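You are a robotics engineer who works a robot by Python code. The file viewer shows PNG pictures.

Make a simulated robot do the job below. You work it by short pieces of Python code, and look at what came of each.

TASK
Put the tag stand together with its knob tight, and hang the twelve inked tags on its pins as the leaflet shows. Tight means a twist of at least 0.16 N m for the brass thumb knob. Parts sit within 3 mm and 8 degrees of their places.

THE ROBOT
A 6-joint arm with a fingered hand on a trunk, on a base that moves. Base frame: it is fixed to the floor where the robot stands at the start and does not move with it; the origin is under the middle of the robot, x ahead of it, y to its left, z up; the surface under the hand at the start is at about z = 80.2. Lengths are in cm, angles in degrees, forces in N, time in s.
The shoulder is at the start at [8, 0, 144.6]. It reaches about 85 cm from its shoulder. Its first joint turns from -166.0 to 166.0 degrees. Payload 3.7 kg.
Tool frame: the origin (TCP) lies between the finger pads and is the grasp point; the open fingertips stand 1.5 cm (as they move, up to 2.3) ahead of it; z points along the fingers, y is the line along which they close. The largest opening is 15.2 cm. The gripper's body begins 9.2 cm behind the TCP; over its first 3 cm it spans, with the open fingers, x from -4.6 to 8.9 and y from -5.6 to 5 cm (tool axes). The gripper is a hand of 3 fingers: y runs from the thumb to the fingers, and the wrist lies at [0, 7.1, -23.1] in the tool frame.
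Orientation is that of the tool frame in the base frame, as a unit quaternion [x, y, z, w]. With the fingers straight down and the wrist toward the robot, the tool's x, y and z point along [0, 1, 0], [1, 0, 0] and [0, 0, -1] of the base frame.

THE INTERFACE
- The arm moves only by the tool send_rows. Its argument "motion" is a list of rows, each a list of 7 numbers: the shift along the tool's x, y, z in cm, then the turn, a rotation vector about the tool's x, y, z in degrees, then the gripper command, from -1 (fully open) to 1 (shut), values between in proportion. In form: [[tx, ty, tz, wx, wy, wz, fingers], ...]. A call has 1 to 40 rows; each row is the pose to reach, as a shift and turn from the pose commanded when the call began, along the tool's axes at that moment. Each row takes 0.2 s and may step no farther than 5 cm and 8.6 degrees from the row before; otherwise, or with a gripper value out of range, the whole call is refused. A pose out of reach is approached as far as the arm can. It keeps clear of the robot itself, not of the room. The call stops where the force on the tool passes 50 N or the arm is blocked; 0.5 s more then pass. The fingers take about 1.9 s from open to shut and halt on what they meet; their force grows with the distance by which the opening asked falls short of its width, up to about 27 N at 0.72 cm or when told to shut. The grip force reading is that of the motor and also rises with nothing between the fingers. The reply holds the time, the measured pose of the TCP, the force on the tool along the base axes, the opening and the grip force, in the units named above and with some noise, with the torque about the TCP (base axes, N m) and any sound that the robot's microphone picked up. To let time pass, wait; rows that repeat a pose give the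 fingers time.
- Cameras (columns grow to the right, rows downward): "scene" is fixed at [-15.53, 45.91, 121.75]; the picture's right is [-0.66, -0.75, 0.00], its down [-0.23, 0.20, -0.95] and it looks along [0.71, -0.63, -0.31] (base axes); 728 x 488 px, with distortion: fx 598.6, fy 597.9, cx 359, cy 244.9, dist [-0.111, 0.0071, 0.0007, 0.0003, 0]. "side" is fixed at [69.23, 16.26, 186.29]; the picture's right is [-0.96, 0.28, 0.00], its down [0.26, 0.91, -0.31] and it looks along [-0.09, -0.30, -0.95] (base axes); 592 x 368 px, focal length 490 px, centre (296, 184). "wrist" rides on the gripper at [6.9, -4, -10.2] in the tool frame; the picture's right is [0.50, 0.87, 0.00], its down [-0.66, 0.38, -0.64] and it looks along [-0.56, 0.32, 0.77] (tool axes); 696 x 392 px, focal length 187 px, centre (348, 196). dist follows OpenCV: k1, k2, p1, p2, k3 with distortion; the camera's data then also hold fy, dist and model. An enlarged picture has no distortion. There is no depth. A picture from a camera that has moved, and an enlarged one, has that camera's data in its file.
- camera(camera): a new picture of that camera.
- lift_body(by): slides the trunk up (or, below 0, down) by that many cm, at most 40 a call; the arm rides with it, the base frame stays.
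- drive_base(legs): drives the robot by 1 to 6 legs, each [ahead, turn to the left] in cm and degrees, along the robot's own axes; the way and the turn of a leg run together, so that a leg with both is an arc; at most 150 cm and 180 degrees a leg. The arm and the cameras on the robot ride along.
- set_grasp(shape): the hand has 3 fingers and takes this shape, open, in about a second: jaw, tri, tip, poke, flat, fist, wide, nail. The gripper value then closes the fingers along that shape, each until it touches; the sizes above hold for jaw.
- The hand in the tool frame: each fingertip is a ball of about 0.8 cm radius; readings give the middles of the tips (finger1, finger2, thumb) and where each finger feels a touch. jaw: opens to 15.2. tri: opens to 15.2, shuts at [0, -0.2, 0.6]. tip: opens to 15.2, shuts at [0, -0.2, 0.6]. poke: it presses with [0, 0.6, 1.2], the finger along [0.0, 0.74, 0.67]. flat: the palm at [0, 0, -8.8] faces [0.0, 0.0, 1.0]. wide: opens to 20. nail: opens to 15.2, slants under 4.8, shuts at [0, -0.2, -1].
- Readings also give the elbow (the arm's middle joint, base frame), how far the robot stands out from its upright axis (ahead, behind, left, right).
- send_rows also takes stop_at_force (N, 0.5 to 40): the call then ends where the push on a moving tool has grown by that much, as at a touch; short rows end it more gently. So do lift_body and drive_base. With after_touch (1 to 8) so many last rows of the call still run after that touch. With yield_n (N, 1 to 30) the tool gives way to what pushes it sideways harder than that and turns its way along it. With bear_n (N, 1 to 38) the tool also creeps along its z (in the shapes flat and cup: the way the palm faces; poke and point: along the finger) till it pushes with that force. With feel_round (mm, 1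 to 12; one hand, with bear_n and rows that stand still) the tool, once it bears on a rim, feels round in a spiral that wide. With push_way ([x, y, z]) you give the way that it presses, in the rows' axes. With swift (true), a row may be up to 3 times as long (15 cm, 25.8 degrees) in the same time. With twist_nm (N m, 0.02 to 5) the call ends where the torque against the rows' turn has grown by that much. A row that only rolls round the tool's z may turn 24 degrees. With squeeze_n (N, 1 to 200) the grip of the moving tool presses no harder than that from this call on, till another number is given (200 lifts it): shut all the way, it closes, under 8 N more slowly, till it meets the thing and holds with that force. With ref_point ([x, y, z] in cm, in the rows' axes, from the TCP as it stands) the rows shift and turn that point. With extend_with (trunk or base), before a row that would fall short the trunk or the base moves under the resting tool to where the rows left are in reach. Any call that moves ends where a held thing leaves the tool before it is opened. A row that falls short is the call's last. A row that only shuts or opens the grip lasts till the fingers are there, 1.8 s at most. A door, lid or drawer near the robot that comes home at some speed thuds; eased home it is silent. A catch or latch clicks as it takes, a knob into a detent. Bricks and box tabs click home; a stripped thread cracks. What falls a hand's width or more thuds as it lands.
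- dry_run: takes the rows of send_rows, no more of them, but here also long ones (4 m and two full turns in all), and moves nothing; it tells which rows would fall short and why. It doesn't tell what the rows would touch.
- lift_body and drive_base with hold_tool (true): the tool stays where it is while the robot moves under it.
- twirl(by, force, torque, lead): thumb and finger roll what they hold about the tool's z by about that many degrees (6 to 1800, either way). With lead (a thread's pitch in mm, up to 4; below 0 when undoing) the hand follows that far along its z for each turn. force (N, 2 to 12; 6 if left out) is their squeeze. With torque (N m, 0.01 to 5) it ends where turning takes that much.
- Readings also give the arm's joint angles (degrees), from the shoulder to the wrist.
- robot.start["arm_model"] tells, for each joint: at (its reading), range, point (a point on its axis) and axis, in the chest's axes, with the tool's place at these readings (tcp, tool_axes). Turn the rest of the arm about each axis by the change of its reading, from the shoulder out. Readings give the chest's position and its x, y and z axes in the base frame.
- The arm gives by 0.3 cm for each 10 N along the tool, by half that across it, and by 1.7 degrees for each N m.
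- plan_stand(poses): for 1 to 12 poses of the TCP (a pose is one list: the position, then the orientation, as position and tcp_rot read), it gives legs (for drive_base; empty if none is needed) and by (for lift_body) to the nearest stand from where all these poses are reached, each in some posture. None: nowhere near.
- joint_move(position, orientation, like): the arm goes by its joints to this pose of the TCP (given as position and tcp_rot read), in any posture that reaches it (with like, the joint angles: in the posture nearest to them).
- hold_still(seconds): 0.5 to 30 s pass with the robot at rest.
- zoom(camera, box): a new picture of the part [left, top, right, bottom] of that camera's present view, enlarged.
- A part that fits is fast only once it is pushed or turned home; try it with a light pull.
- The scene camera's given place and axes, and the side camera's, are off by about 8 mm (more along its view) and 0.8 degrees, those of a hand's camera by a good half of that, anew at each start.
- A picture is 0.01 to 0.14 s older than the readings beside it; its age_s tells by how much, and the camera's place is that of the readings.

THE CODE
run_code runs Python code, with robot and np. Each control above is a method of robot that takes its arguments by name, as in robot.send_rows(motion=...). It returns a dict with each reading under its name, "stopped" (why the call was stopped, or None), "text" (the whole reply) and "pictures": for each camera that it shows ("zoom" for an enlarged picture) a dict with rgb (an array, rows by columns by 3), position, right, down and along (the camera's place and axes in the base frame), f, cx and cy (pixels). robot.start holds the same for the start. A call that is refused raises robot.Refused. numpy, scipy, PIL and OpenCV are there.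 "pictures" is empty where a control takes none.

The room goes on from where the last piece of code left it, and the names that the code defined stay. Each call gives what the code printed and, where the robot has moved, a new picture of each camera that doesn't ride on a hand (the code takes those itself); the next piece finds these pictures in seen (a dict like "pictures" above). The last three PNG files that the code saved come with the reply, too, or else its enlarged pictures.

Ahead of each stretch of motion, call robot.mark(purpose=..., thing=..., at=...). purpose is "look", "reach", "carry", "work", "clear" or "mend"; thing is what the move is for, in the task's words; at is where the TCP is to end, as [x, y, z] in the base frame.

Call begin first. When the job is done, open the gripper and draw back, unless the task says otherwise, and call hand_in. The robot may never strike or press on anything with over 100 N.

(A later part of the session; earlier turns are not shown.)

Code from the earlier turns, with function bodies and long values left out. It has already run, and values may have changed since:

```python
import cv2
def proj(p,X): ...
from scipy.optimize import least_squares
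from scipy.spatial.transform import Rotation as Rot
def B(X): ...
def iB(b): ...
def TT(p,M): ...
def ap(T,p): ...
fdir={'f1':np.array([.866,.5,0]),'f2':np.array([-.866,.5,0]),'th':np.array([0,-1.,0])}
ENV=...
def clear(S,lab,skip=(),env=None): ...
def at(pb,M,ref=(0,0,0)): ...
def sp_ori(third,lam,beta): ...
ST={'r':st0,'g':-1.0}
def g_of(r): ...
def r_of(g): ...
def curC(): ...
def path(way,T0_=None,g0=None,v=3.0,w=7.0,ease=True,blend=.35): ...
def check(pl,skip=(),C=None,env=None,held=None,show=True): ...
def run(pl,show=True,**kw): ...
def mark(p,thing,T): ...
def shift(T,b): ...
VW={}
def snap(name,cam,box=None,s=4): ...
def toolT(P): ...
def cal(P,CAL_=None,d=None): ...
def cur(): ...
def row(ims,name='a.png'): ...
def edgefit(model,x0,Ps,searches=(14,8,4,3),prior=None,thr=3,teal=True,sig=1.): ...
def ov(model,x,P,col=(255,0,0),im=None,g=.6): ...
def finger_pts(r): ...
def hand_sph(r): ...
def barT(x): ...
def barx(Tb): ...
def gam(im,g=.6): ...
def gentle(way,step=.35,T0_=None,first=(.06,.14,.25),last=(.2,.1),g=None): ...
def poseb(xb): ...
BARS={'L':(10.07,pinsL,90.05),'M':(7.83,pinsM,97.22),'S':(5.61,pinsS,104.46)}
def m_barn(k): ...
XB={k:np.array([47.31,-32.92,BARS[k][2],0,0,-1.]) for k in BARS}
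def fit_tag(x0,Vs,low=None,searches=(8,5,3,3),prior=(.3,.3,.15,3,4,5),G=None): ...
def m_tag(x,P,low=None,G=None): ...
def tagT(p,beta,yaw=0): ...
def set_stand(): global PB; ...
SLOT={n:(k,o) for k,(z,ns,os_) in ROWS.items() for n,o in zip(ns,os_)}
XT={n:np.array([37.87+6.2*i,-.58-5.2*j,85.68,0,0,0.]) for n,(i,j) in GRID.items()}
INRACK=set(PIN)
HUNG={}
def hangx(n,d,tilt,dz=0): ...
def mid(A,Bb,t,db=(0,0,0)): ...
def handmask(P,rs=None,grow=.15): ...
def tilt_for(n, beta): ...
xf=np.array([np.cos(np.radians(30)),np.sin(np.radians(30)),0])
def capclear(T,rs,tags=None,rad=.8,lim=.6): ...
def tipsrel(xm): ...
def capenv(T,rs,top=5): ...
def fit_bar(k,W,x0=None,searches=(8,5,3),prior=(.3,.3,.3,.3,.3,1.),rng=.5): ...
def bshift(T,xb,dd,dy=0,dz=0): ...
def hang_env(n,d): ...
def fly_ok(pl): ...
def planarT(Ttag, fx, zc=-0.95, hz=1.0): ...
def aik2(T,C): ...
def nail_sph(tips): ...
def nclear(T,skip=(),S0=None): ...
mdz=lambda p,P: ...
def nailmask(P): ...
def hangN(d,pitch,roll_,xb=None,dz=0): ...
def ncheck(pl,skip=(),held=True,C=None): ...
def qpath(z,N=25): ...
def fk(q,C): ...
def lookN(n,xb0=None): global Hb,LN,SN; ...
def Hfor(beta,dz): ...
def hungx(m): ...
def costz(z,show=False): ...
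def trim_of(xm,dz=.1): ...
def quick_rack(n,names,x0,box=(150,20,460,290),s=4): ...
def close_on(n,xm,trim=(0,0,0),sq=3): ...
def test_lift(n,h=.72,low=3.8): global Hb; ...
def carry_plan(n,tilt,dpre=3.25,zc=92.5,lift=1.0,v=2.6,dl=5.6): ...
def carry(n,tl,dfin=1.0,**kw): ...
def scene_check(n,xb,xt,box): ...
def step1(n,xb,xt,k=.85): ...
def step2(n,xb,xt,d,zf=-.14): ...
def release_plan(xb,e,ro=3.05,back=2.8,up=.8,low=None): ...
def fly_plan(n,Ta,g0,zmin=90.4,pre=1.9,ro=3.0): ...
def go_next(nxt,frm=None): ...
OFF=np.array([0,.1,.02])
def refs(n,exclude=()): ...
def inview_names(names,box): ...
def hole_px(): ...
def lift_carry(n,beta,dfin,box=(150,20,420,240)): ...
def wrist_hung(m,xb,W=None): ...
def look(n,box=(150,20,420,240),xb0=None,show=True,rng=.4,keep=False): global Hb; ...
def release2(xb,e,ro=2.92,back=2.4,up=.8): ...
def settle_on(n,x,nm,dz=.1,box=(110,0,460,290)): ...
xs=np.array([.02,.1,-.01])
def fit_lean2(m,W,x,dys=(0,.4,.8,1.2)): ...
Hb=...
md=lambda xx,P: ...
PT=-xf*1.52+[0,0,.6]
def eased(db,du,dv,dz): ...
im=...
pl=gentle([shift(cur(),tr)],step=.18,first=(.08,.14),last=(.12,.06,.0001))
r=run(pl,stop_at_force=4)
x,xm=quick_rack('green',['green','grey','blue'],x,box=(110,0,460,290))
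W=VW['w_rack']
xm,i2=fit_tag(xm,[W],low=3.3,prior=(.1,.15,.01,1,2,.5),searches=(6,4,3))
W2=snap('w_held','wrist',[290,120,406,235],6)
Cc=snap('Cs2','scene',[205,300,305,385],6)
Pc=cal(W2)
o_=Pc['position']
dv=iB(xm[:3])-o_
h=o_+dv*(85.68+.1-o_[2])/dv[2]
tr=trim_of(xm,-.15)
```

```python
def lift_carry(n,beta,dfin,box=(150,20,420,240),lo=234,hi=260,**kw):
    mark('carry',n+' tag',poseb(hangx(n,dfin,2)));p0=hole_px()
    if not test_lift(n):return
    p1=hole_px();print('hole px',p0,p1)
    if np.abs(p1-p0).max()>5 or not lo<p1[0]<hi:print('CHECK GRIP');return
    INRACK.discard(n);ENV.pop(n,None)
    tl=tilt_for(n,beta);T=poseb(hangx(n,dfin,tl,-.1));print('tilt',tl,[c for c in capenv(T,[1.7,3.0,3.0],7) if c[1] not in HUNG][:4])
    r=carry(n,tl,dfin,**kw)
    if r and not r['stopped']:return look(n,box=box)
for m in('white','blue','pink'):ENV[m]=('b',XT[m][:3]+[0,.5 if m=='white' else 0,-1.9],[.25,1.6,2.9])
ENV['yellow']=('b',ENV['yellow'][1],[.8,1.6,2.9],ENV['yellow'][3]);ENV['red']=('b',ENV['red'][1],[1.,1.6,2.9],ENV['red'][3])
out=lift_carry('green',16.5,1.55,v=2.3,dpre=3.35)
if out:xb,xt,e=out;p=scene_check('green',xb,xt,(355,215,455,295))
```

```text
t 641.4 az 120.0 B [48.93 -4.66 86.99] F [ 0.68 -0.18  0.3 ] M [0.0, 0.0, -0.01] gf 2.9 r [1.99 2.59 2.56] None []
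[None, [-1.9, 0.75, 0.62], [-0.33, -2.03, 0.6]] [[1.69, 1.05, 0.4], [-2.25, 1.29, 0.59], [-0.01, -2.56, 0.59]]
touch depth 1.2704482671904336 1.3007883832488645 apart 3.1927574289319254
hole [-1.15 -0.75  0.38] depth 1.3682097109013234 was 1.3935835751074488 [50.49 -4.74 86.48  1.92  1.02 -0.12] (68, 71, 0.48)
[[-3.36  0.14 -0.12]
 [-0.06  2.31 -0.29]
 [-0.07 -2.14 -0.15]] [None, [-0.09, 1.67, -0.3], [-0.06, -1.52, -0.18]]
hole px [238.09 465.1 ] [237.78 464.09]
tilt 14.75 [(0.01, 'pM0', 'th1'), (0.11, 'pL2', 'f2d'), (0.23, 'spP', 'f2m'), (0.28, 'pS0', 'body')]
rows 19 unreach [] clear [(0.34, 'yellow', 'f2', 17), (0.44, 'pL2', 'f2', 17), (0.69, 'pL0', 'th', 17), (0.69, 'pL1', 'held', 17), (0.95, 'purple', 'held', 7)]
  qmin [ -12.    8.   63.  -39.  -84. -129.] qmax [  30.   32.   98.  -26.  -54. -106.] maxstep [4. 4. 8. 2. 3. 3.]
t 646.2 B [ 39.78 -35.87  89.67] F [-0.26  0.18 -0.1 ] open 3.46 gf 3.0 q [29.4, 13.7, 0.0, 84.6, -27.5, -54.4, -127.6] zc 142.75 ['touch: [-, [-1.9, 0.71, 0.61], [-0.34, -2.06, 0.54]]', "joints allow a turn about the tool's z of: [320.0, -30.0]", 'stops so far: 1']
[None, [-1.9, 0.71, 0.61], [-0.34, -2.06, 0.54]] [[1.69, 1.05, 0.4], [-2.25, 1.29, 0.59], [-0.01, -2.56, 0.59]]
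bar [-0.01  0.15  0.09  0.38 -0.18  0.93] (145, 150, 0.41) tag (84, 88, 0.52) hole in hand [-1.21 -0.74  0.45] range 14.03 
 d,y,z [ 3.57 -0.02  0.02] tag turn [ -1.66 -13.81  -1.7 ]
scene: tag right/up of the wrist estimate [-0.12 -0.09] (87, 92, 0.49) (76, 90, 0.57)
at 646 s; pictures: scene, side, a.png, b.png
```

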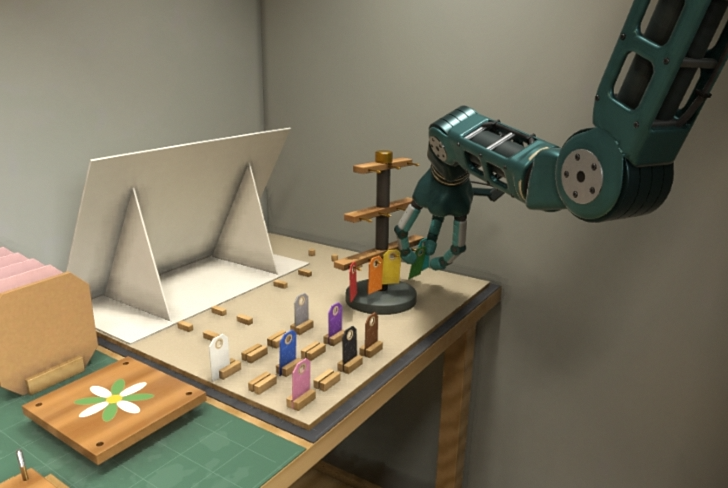

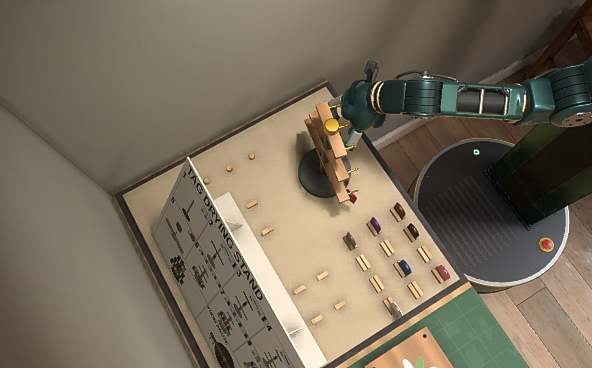

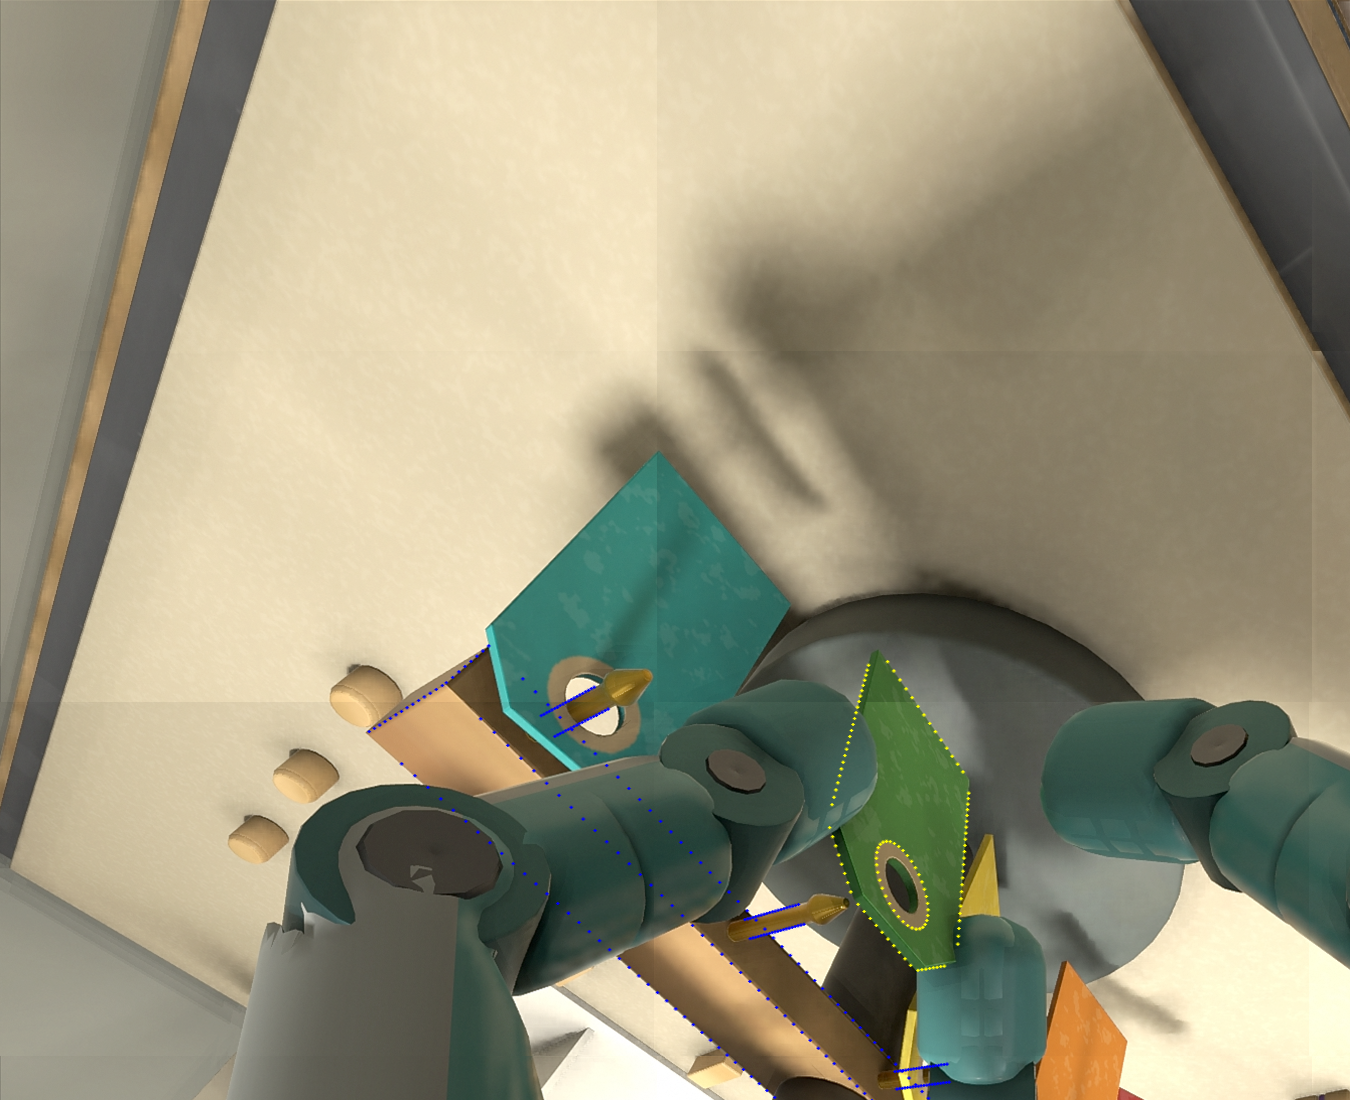

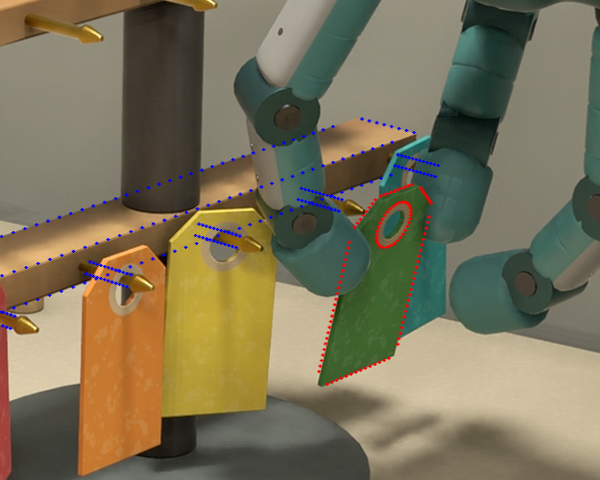

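```python
n='green';c=ap(np.linalg.inv(cur()),cal(VW['w_last'])['position']);Hb[:3,3]=c+(Hb[:3,3]-c)*(14.13/np.linalg.norm(Hb[:3,3]-c));xt=barx(cur()@Hb)
def pose_on(n,xb,d,y,z,tilt,roll=0,yaw=0):
    k,o=SLOT[n];return barT(xb)@TT(np.array([-1.095-d,o+y,-.5+z]),Rot.from_rotvec(np.radians([roll,-tilt,yaw])).as_matrix())@np.linalg.inv(Hb)
for tl in(14,16,18):
    T=pose_on(n,XB['L'],1.55,0,-.08,tl);print(tl,[c for c in capenv(T,[2.,2.92,2.92],8) if c[1] not in HUNG][:4])
tl=16.5
pl=gentle([pose_on(n,xb,2.95,0,0,tl),pose_on(n,xb,2.45,0,0,tl)],step=.25,first=(.1,.2),last=(.15,.08,.0001));r=run(pl,show=False)
xb,xt,e=look(n,xb0=xb,keep=True);p=scene_check('green',xb,xt,(355,215,455,295))
```

```text
14 [(0.21, 'pS0', 'body'), (0.23, 'pM0', 'th1'), (0.34, 'pL2', 'f2d'), (0.4, 'pL0', 'thd')]
16 [(0.34, 'pL2', 'f2d'), (0.35, 'pM0', 'th1'), (0.41, 'pL0', 'thd'), (0.52, 'spP', 'f2m')]
18 [(0.35, 'pL2', 'f2d'), (0.41, 'pL0', 'thd'), (0.5, 'pM0', 'th1'), (0.59, 'spP', 'f2m')]
bar [ 0.14  0.16 -0.06  0.28 -0.33  1.21] (147, 151, 0.4) tag (80, 86, 0.49) hole in hand [-1.29 -0.72  0.52] range 14.11 
 d,y,z [ 2.57 -0.05  0.01] tag turn [ -0.01 -16.18  -0.08]
scene: tag right/up of the wrist estimate [-0.09 -0.04] (99, 105, 0.59) (95, 98, 0.53)
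at 651 s; pictures: scene, side, a.png, b.png
```

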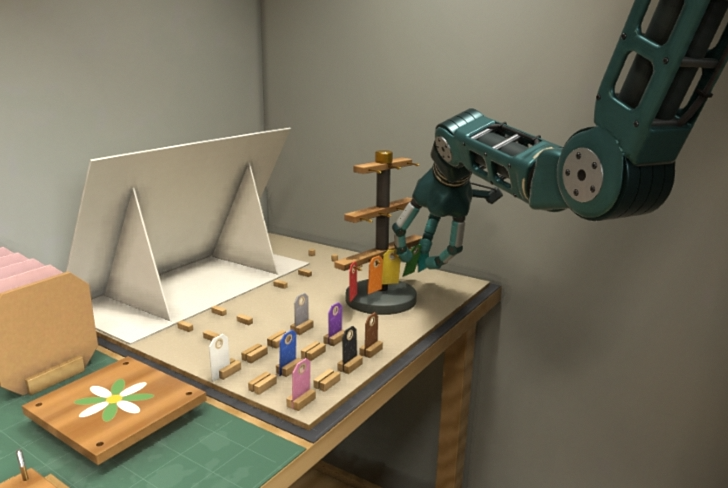

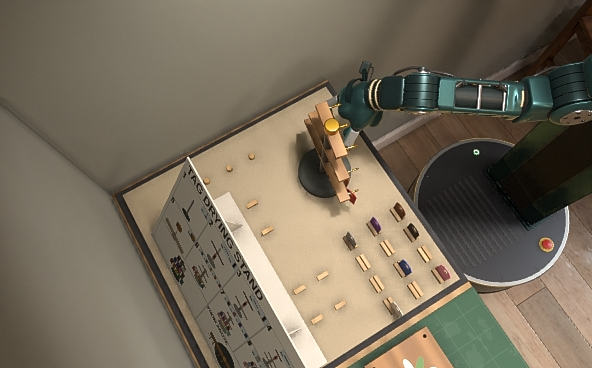

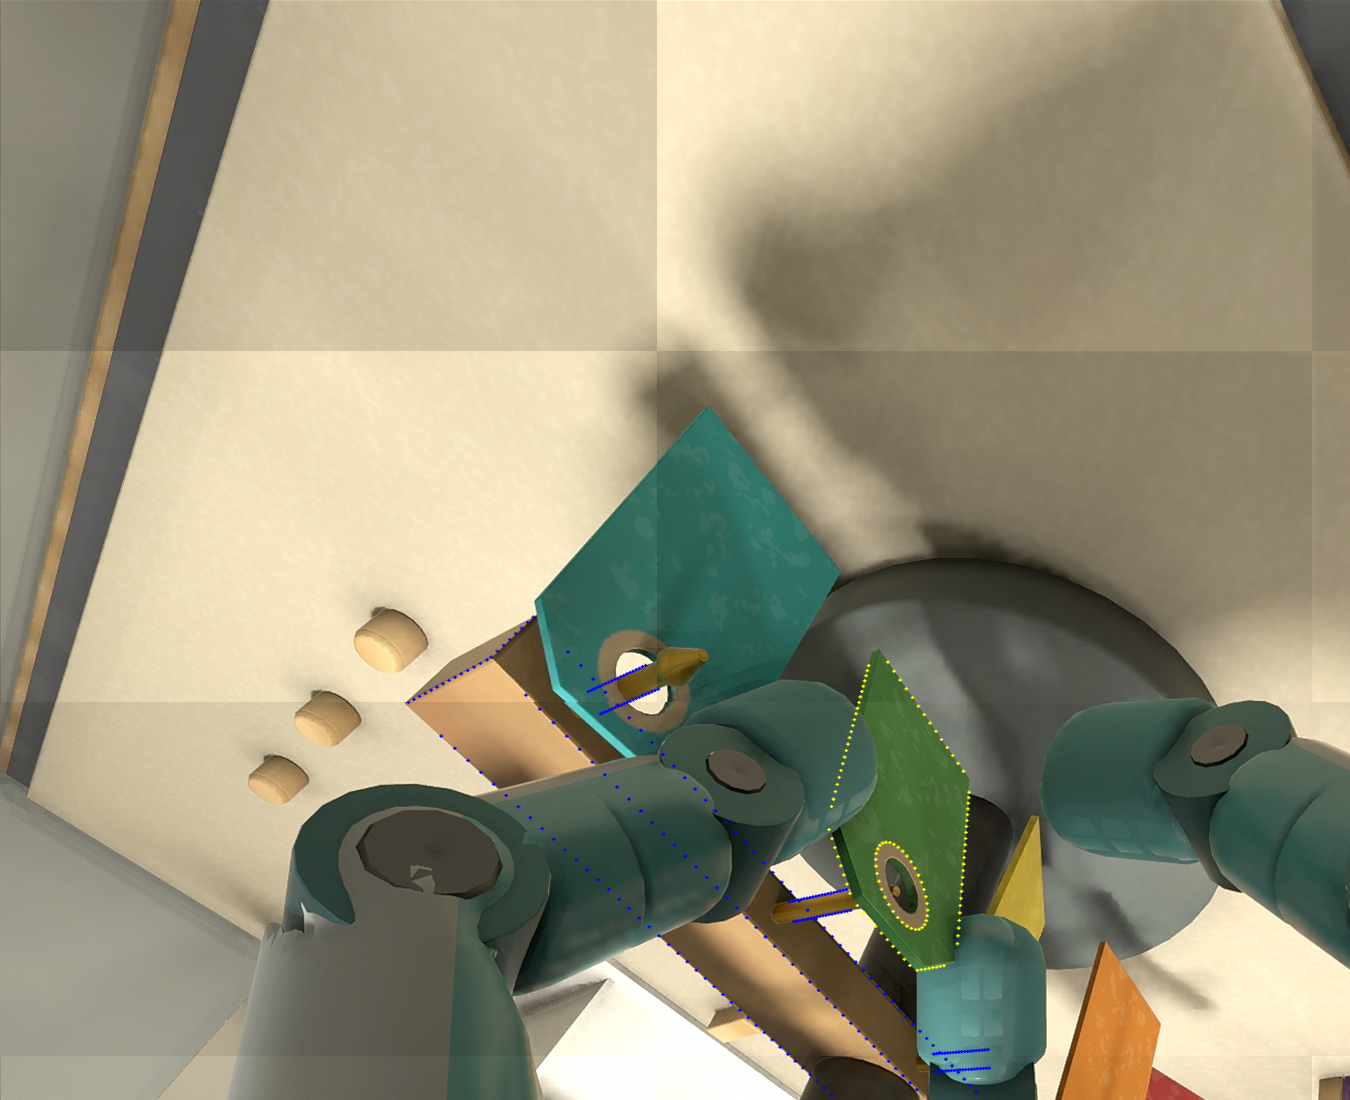

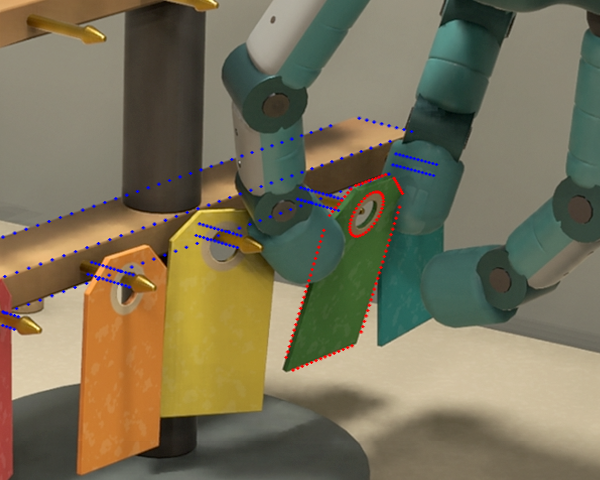

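```python
r=step2(n,xb,xt,1.56,zf=-.08);print(r.get('touch'));xb,xt,e=look(n,xb0=xb,keep=True);p=scene_check('green',xb,xt,(355,215,455,295))
```

```text
t 652.1 B [ 41.77 -36.46  89.47] F [-1.1  -0.63 -0.2 ] open 3.46 gf 2.6 q [30.5, 15.7, 0.0, 80.7, -24.1, -49.7, -128.4] zc 142.75 ['touch: [-, [-1.86, 0.65, 0.56], [-0.24, -2.08, 0.62]]', "joints allow a turn about the tool's z of: [320.0, -20.0]", 'stops so far: 1']
[None, [-1.86, 0.65, 0.56], [-0.24, -2.08, 0.62]]
bar [ 0.06  0.04  0.04  0.34 -0.34  1.79] (117, 120, 0.41) tag (80, 83, 0.28) hole in hand [-1.29 -0.73  0.52] range 14.09 
 d,y,z [ 1.54 -0.04 -0.03] tag turn [ -0.27 -15.97  -0.56]
scene: tag right/up of the wrist estimate [-0.07 -0.06] (83, 91, 0.53) (84, 85, 0.61)
at 658 s; pictures: scene, side, a.png, b.png
```

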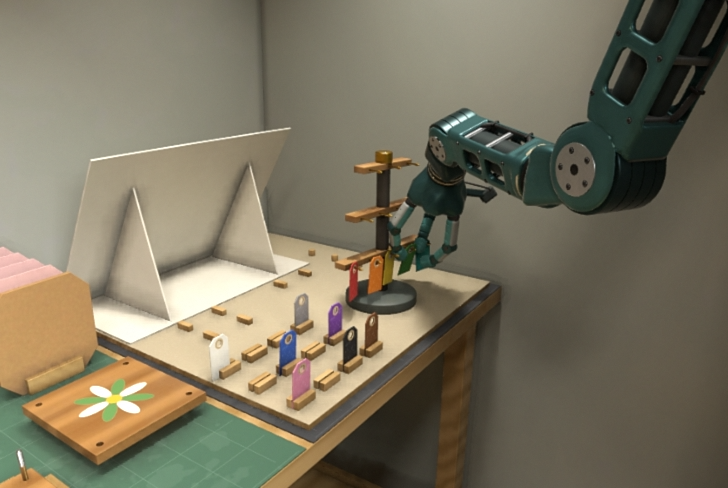

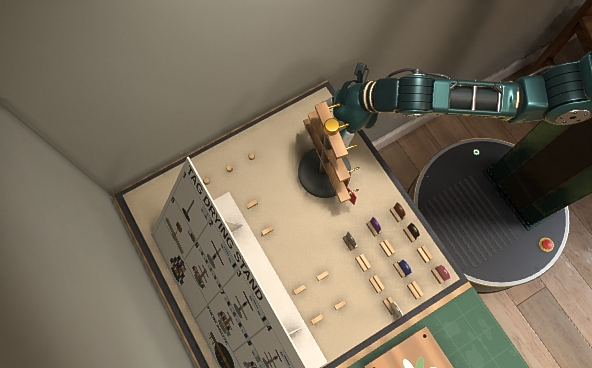

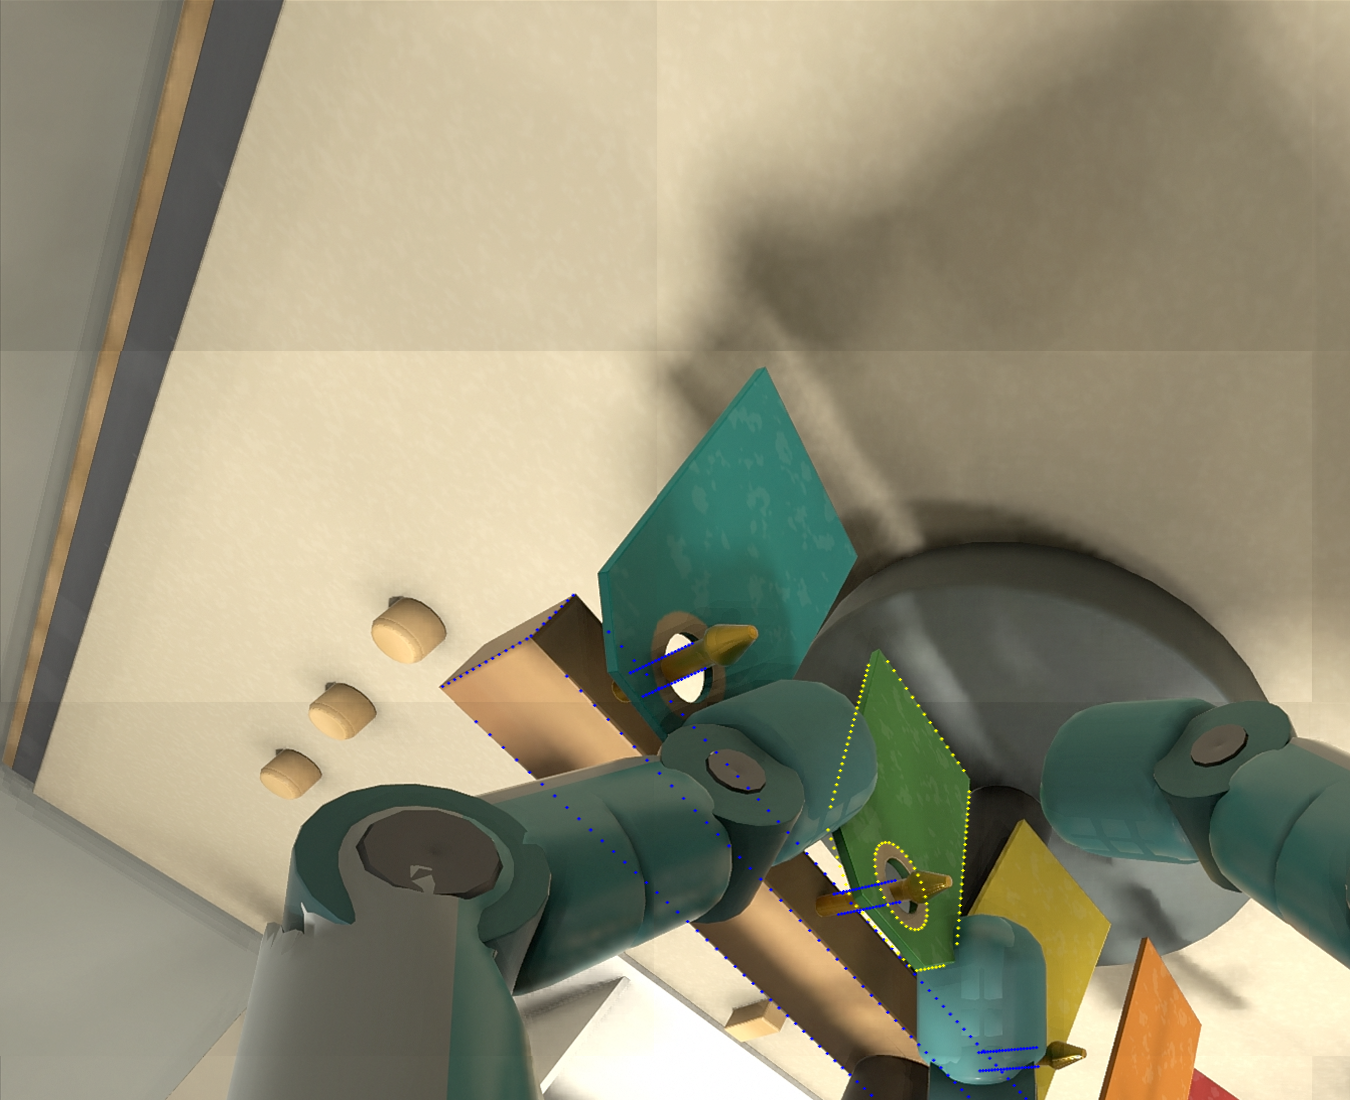

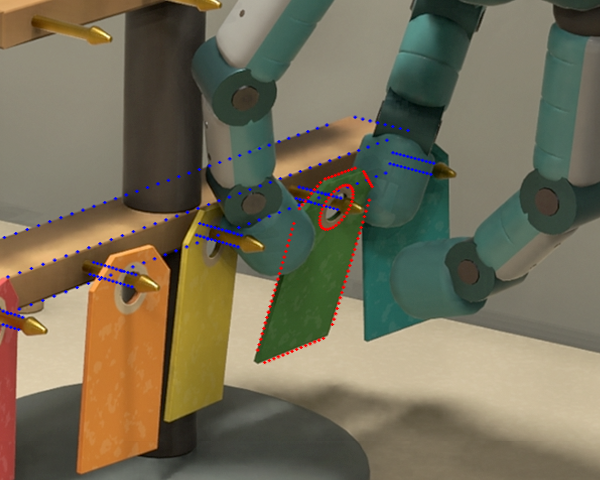

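```python
Ss=snap('Ss','side',[300,90,390,160],6);Cs_=snap('Cs3','scene',[370,145,470,215],6);row([gam(Ss['rgb'],.7),gam(Cs_['rgb'],.7)],'b.png')
pl1=release2(xb,e,back=2.3,up=.25)
mark('clear','green tag',pl1[-1][0]);r=run(pl1);hang_env('green',1.65)
old={k:XB[k].copy() for k in XB}
Cc=snap('Cs','scene',[330,145,440,305],6);im=None;XS={}
for k in BARS:
    XS[k],info=edgefit(m_barn(k),XB[k],[Cc],searches=(14,8,5,3),prior=[.1,.1,.1,.5,.5,3]);print(k,XS[k],info);im=ov(m_barn(k),XS[k],Cc,im=im,g=.8)
row([im])
```

```text
t 665.0 B [ 39.43 -35.97  89.9 ] F [-0.03 -0.1   0.  ] open 4.24 gf 0.1 q [31.8, 11.9, 0.0, 86.7, -22.2, -51.1, -131.0] zc 142.75 ["joints allow a turn about the tool's z of: [320.0, -20.0]", 'stops so far: 1']
L [ 46.46 -32.71  90.07   0.13  -0.21  -8.11] (121, 130, 0.48)
M [ 46.55 -32.83  97.2   -0.09  -0.38  -6.82] (135, 146, 0.58)
S [ 46.52 -32.78 104.43  -0.1   -0.46 -10.12] (113, 132, 0.48)
at 665 s; pictures: scene, side, b.png, a.png
```

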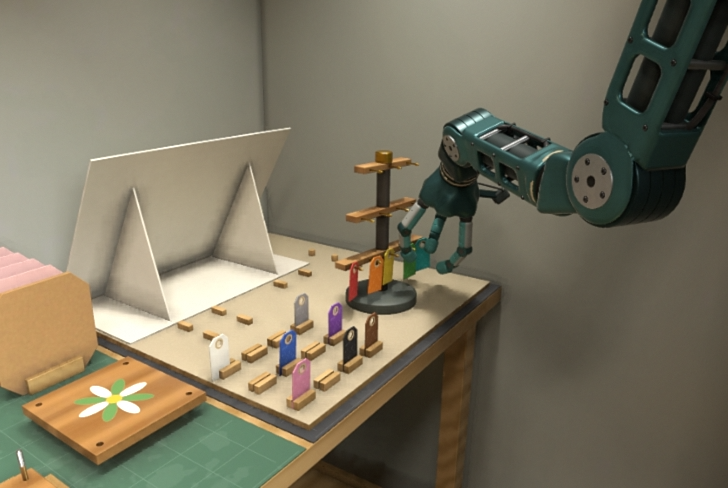

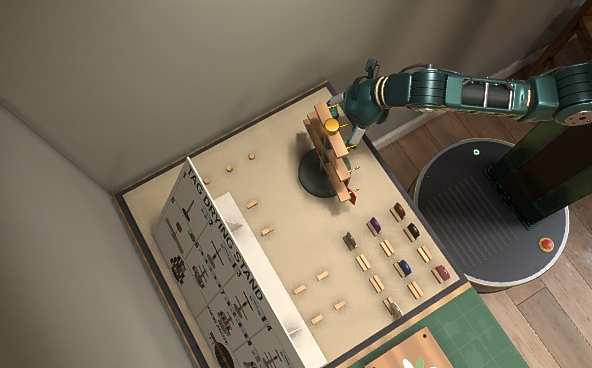

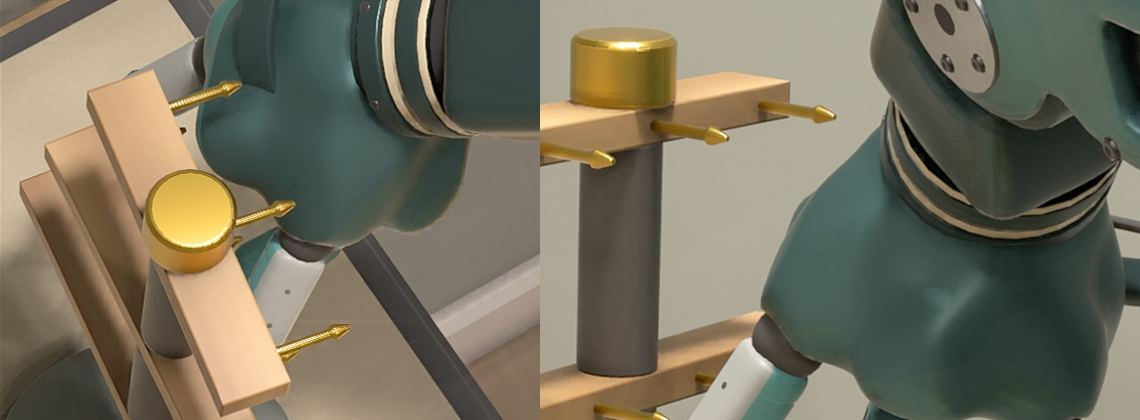

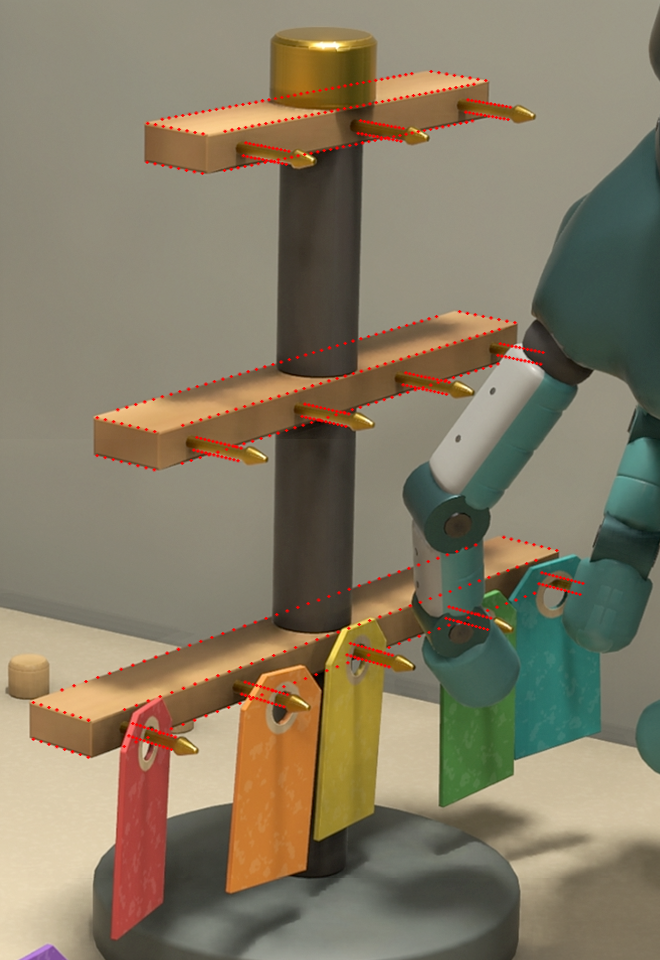

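```python
for k,zz in(('L',90.12),('M',97.28),('S',104.5)):XB[k]=np.r_[46.5,-32.72,zz,0,0,XS[k][5]]
set_stand()
DEL=np.array([-.1,.06,.14])
def linkS(rs):
    rs=[rs]*3 if np.isscalar(rs) else rs;S=[];lab=[]
    for (f,e),rr in zip(fdir.items(),rs):
        p=finger_pts(rr);t=np.array([rr,.57]);d=p[7];k=p[4];b=np.array([3.3,-9.5])
        for A,Bb,r0,r1,nm,N in((t,d,.8,1.0,'t',8),(d,k,1.02,1.05,'m',10),(k,b,1.2,1.2,'p',16)):
            for a in np.linspace(0,1,N):q=A+(Bb-A)*a;S.append(list(e*q[0]+[0,0,q[1]]+DEL)+[r0+(r1-r0)*a**2]);lab.append(f+nm)
    H,l2=hand_sph(3.);k=[i for i,l in enumerate(l2) if not l[-1].isdigit()]
    return np.vstack([S,H[k]]),lab+[l2[i] for i in k]
def linkenv(T,rs,top=4,skip=None):
    S,lab=linkS(rs);S[:,:3]=ap(T,S[:,:3]);return clear(S,lab,tuple(HUNG) if skip is None else skip)[:top]
print('green pose then',linkenv(toolT(VW['w_last']),[2.,2.6,2.6]))
RP=1.6;PP=-xf*RP/2+[0,0,.57]+DEL
def patT(n,dtip,beta,xb=None,y=0,z=-.35):
    k,o=SLOT[n];xb=XB[k] if xb is None else xb
    return at(B(ap(barT(xb),np.array([-1.095-dtip,o+y,-.5+z]))),sp_ori('f1',180+xb[5],beta),PP)
for b in(22,26,30,34):
    print(b)
    for m in('teal','green','yellow','orange','red'):print('   ',m,linkenv(patT(m,1.85,b),RP,3),aik2(patT(m,1.85,b),curC()),aik2(patT(m,3.8,b),curC())!=[])
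```

```text
green pose then [(0.23, 'pM0', 'thp'), (0.25, 'pL2', 'f2t'), (0.44, 'pL0', 'thm'), (0.45, 'spP', 'f2m')]
22
    teal [(0.37, 'pL0', 'f2t'), (0.46, 'pM0', 'f2p'), (0.78, 'pL1', 'f2m')] [array([  37.,   18.,   76.,  -17.,  -42., -136.])] True
    green [(0.33, 'pM0', 'thp'), (0.37, 'pL1', 'f2t'), (0.41, 'pM1', 'f2p')] [array([  32.,   14.,   81.,  -22.,  -46., -129.]), array([ 32.,  14.,  81., 158.,  46.,  51.])] True
    yellow [(0.28, 'pM1', 'thp'), (0.36, 'pM2', 'f2p'), (0.37, 'pL2', 'f2t')] [array([  25.,   12.,   85.,  -27.,  -49., -122.]), array([ 25.,  12.,  85., 153.,  49.,  58.])] True
    orange [(0.22, 'pM2', 'thp'), (0.31, 'pM3', 'f2p'), (0.37, 'pL3', 'f2t')] [array([  19.,   10.,   88.,  -33.,  -53., -115.]), array([ 19.,  10.,  88., 147.,  53.,  65.])] True
    red [(0.17, 'pM3', 'thp'), (0.37, 'pL4', 'f2t'), (0.78, 'pL3', 'thm')] [array([  11.,    9.,   89.,  -38.,  -58., -108.])] True
26
    teal [(0.37, 'pL0', 'f2t'), (0.78, 'pL1', 'f2m'), (0.78, 'pM0', 'f2p')] [array([  38.,   16.,   77.,  -15.,  -37., -135.])] True
    green [(0.37, 'pL1', 'f2t'), (0.67, 'pM0', 'thp'), (0.71, 'pM1', 'f2p')] [array([  33.,   12.,   82.,  -21.,  -41., -127.]), array([ 33.,  12.,  82., 159.,  41.,  53.])] True
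    yellow [(0.37, 'pL2', 'f2t'), (0.6, 'pM1', 'thp'), (0.65, 'pM2', 'f2p')] [array([  26.,    9.,   86.,  -28.,  -45., -119.]), array([ 26.,   9.,  86., 152.,  45.,  61.])] True
    orange [(0.37, 'pL3', 'f2t'), (0.53, 'pM2', 'thp'), (0.59, 'pM3', 'f2p')] [array([  19.,    7.,   89.,  -34.,  -49., -111.]), array([ 19.,   7.,  89., 146.,  49.,  69.])] True
    red [(0.37, 'pL4', 'f2t'), (0.47, 'pM3', 'thp'), (0.78, 'pL3', 'thm')] [array([  12.,    6.,   90.,  -39.,  -53., -104.]), array([ 12.,   6.,  90., 141.,  53.,  76.])] True
30
    teal [(0.37, 'pL0', 'f2t'), (0.78, 'pL1', 'f2m'), (1.0, 'barL', 'f2t')] [array([  39.,   14.,   77.,  -13.,  -33., -135.])] True
    green [(0.37, 'pL1', 'f2t'), (0.78, 'pL0', 'thm'), (0.78, 'pL2', 'f2m')] [array([  33.,   10.,   83.,  -21.,  -36., -125.]), array([ 33.,  10.,  83., 159.,  36.,  55.])] True
    yellow [(0.37, 'pL2', 'f2t'), (0.78, 'pL1', 'thm'), (0.78, 'pL3', 'f2m')] [array([  27.,    7.,   87.,  -29.,  -40., -116.]), array([ 27.,   7.,  87., 151.,  40.,  64.])] True
    orange [(0.37, 'pL3', 'f2t'), (0.78, 'pL2', 'thm'), (0.78, 'pL4', 'f2m')] [array([  20.,    5.,   89.,  -36.,  -44., -107.]), array([ 20.,   5.,  89., 144.,  44.,  73.])] True
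    red [(0.37, 'pL4', 'f2t'), (0.78, 'pL3', 'thm'), (0.82, 'pM3', 'thp')] [array([ 12.,   4.,  91., -42., -49., -99.]), array([ 12.,   4.,  91., 138.,  49.,  81.])] True
34
    teal [(0.37, 'pL0', 'f2t'), (0.78, 'pL1', 'f2m'), (1.05, 'barL', 'f2t')] [array([  40.,   12.,   77.,  -11.,  -27., -135.])] True
    green [(0.37, 'pL1', 'f2t'), (0.78, 'pL0', 'thm'), (0.78, 'pL2', 'f2m')] [array([  34.,    8.,   83.,  -21.,  -30., -123.]), array([ 34.,   8.,  83., 159.,  30.,  57.])] True
    yellow [(0.37, 'pL2', 'f2t'), (0.78, 'pL1', 'thm'), (0.78, 'pL3', 'f2m')] [array([  27.,    5.,   87.,  -30.,  -34., -112.]), array([ 27.,   5.,  87., 150.,  34.,  68.])] True
    orange [(0.37, 'pL3', 'f2t'), (0.78, 'pL2', 'thm'), (0.78, 'pL4', 'f2m')] [array([  20.,    3.,   89.,  -39.,  -39., -102.]), array([ 20.,   3.,  89., 141.,  39.,  78.])] True
    red [(0.37, 'pL4', 'f2t'), (0.78, 'pL3', 'thm'), (1.05, 'barL', 'tht')] [array([ 12.,   2.,  91., -46., -44., -94.]), array([ 12.,   2.,  91., 134.,  44.,  86.])] True
at 665 s; pictures: none, as the robot has not moved
```

```python
BP=30
def look_bar(k,xb0=None,box=(150,20,460,280),s=4,tags=()):
    W=snap('w_last','wrist',list(box),s);handmask(W,grow=0);xb,i1,mm=fit_bar(k,W,xb0,rng=.35);print('bar',xb-XB[k],i1)
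    im=ov(mm,xb,W,g=.8,col=(0,0,255));row([im],'a.png');return xb
def tip_err(n,xb):
    k,o=SLOT[n];h=ap(np.linalg.inv(barT(xb)),ap(cur(),PP));return np.array([-1.095-h[0],h[1]-o,h[2]+.5])
Tg=patT('teal',3.8,BP);w1=bshift(mid(cur(),Tg,.35),XB['L'],.4)
pl=path([(w1,g_of(2.2)),(Tg,g_of(RP))],v=1.5,w=4);pl+=[pl[-1]]
cl=[linkenv(T,r_of(g),1)[0] for T,g in pl];print(cl);check(pl,skip=tuple(HUNG))
if min(cl)[0]>.3:
    mark('reach','teal tag',patT('teal',1.85,BP));r=run(pl);print(r['fingertips'])
    xb=look_bar('L');print(tip_err('teal',xb))
    for m in('teal','green'):wrist_hung(m,xb)
```

```text
[(0.94, 'pL0', 'tht'), (0.89, 'pL0', 'tht'), (0.71, 'pL0', 'tht'), (0.76, 'pL0', 'tht'), (0.93, 'pL0', 'tht'), (0.93, 'pL0', 'tht')]
rows 6 unreach [] clear [(0.42, 'pL0', 'th', 2), (0.56, 'pL1', 'f2', 1), (0.76, 'pL0', 'f2', 4), (1.14, 'pL2', 'f2', 0), (2.01, 'pM1', 'f2', 1)]
  qmin [  33.   11.   82.  -21.  -49. -138.] qmax [  41.   11.   87.  -10.  -33. -132.] maxstep [3. 1. 2. 3. 5. 2.]
t 666.7 B [ 39.3  -40.9   89.64] F [-0.96 -0.47  0.3 ] open 1.58 gf 0.0 q [41.4, 11.1, 0.0, 81.9, -9.9, -33.5, -138.5] zc 142.75 ["joints allow a turn about the tool's z of: [330.0, -10.0]", 'stops so far: 1']
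[[1.1, 0.63, 0.48], [-1.27, 0.69, 0.51], [0.02, -1.48, 0.5]]
bar [ 0.39  0.49  0.03  0.11 -1.03  0.31] (144, 156, 0.45)
[ 4.15 -0.7   0.05]
teal d,y,z,roll,tilt,yaw [  0.8   -0.02  -0.28  -5.35   2.6  -11.14] (39, 45, 0.48)
green d,y,z,roll,tilt,yaw [ 1.35  0.02 -0.28  1.38 -1.28 -2.39] (25, 26, 0.44)
at 667 s; pictures: scene, side, a.png
```

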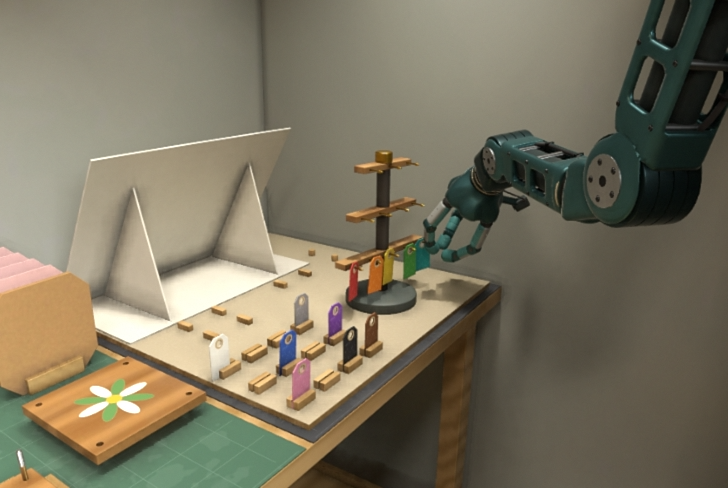

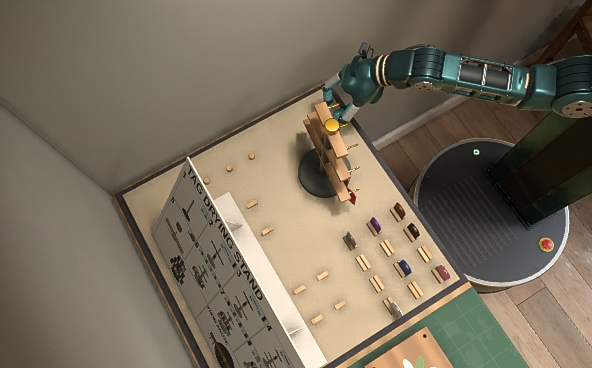

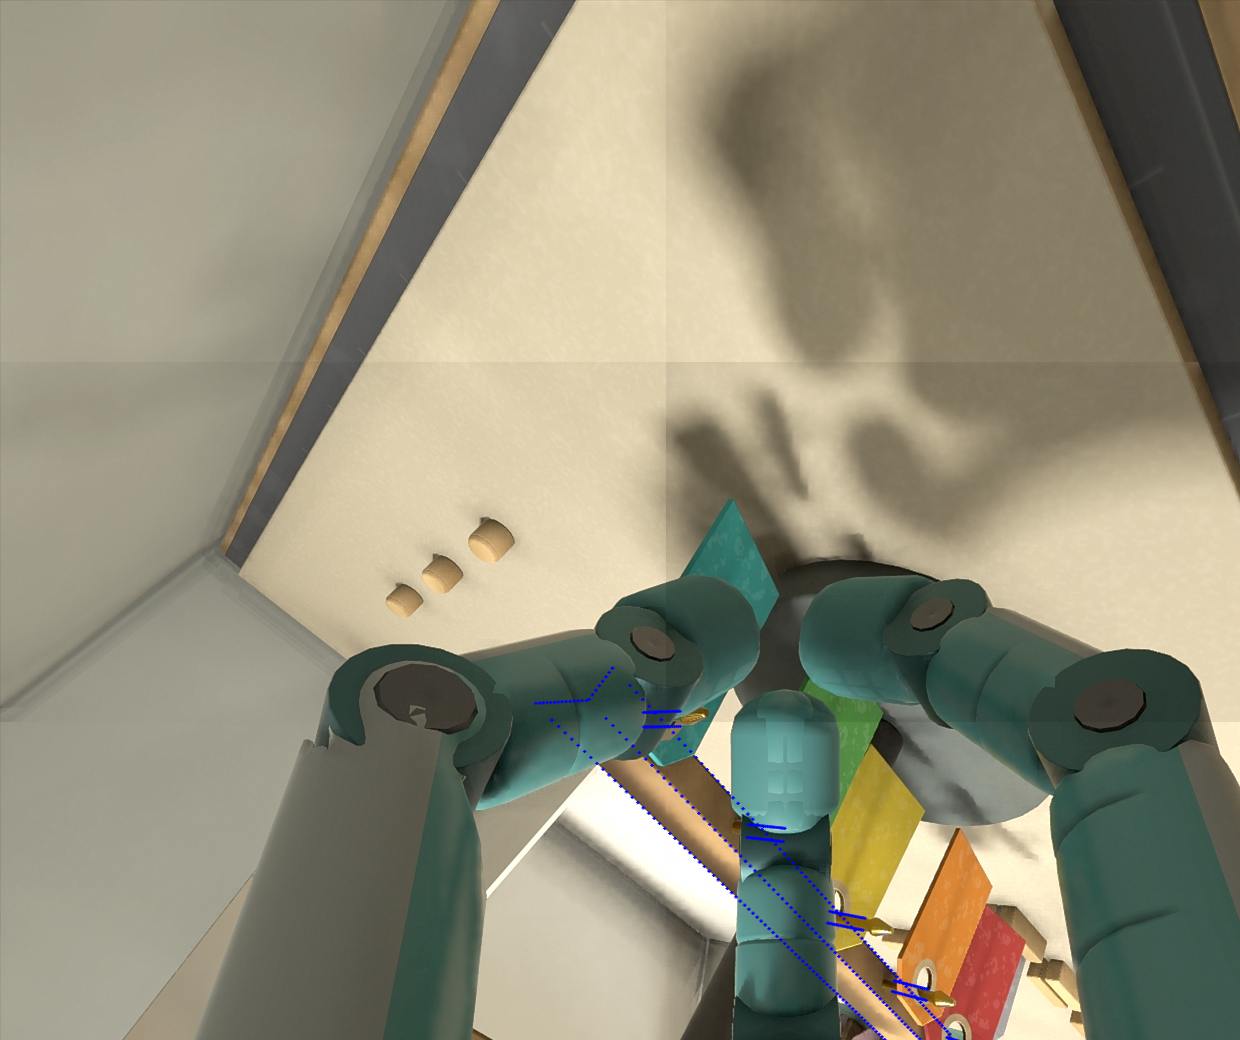

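```python
W=VW['w_last'];Pc=cal(W)
def pinfit(k,obs,W,sig=.12):
    Pc=cal(W)
    def f(p):
        T=barT(XB[k]+np.r_[p[:3],0,0,p[3]]);return np.r_[np.concatenate([proj(Pc,ap(T,np.array([-1.095-2.53,y,-.5])))-uv for y,uv in obs])/1.2,p[:3]/sig,p[3]/.4]
    s=least_squares(f,np.zeros(4));print(s.x,s.fun.round(1));return XB[k]+np.r_[s.x[:3],0,0,s.x[3]]
W2=snap('w_z','wrist',[300,170,416,290],6);im=gam(W2['rgb'],.7)
for y in BARS['L'][1]:
    uv=proj(cal(W2),ap(barT(XB['L']),np.array([-1.095-2.53,y,-.5])));cv2.circle(im,(int(uv[0]),int(uv[1])),3,(255,0,0),-1);print(y,uv)
Cc=snap('Cs','scene',[380,220,470,285],6)
row([im,cv2.resize(gam(Cc['rgb'],.8),None,fx=1.5,fy=1.5)])
xb=pinfit('L',[(-8.84,np.array([706,714])),(0,np.array([893,930])),(4.42,np.array([954,1002]))],W);print(tip_err('teal',xb),tip_err('teal',XB['L']))
```

```text
-8.84 [161.23 154.35]
-4.42 [321.29 343.1 ]
0 [441.61 484.98]
4.42 [535.35 595.52]
8.84 [610.45 684.08]
[ 0.11  0.14  0.13 -0.12] [ 0.2 -0.8 -0.6  0.1  0.4  0.6  0.9  1.1  1.1 -0.3]
[ 3.85 -0.35 -0.17] [ 3.77 -0.19 -0.04]
at 667 s; pictures: a.png
```

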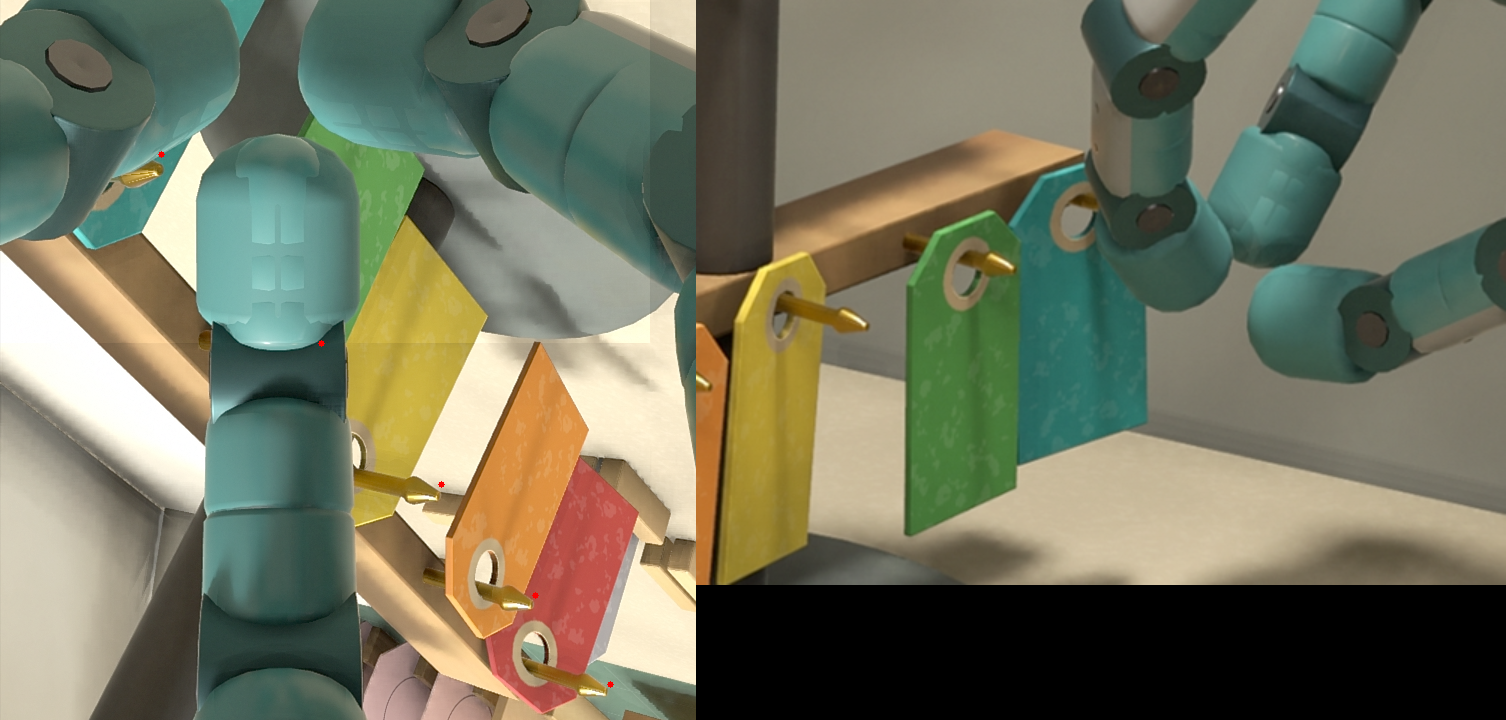

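```python
def pat_in(n,xb,dtip=1.87,k=.9):
    e=tip_err(n,xb);Tc_=cur();ds=[e[0]-.15,e[0]-.45,3.0,2.7,2.45,2.22,2.05,1.93,dtip,dtip];ds=[d for d in ds[:2] if d>3.1]+[d+(dtip-1.87) for d in ds[2:8]]+ds[8:];pl=[]
    for i,d in enumerate(ds):
        f=min(1,(i+1)/2)*k;pl.append((bshift(Tc_,xb,d-e[0],-e[1]*f,(-.35-e[2])*f),ST['g']))
    mark('work',n+' tag',pl[-1][0]);r=run(pl,stop_at_force=2.8);print(r.get('touch'),r['fingertips']);return r
r=pat_in('teal',xb)
W2=snap('w_z','wrist',[280,130,416,290],5);Cc=snap('Cs','scene',[380,220,470,285],6)
im=gam(W2['rgb'],.7)
for y in BARS['L'][1]:
    uv=proj(cal(W2),ap(barT(xb),np.array([-1.095-2.53,y,-.5])));cv2.circle(im,(int(uv[0]),int(uv[1])),3,(255,0,0),-1)
row([im,cv2.resize(gam(Cc['rgb'],.8),None,fx=1.5,fy=1.5)]);print(tip_err('teal',xb))
```

```text
t 668.9 B [ 41.33 -40.81  89.5 ] F [0.03 0.1  0.  ] open 1.64 gf 0.0 q [39.1, 13.8, 0.0, 77.8, -13.9, -32.6, -133.9] zc 142.75 ["joints allow a turn about the tool's z of: [330.0, -10.0]", 'stops so far: 1']
None [[1.4, 0.87, 0.63], [-1.43, 0.85, 0.46], [0.01, -1.72, 0.58]]
[ 1.84  0.14 -0.35]
at 669 s; pictures: scene, side, a.png
```

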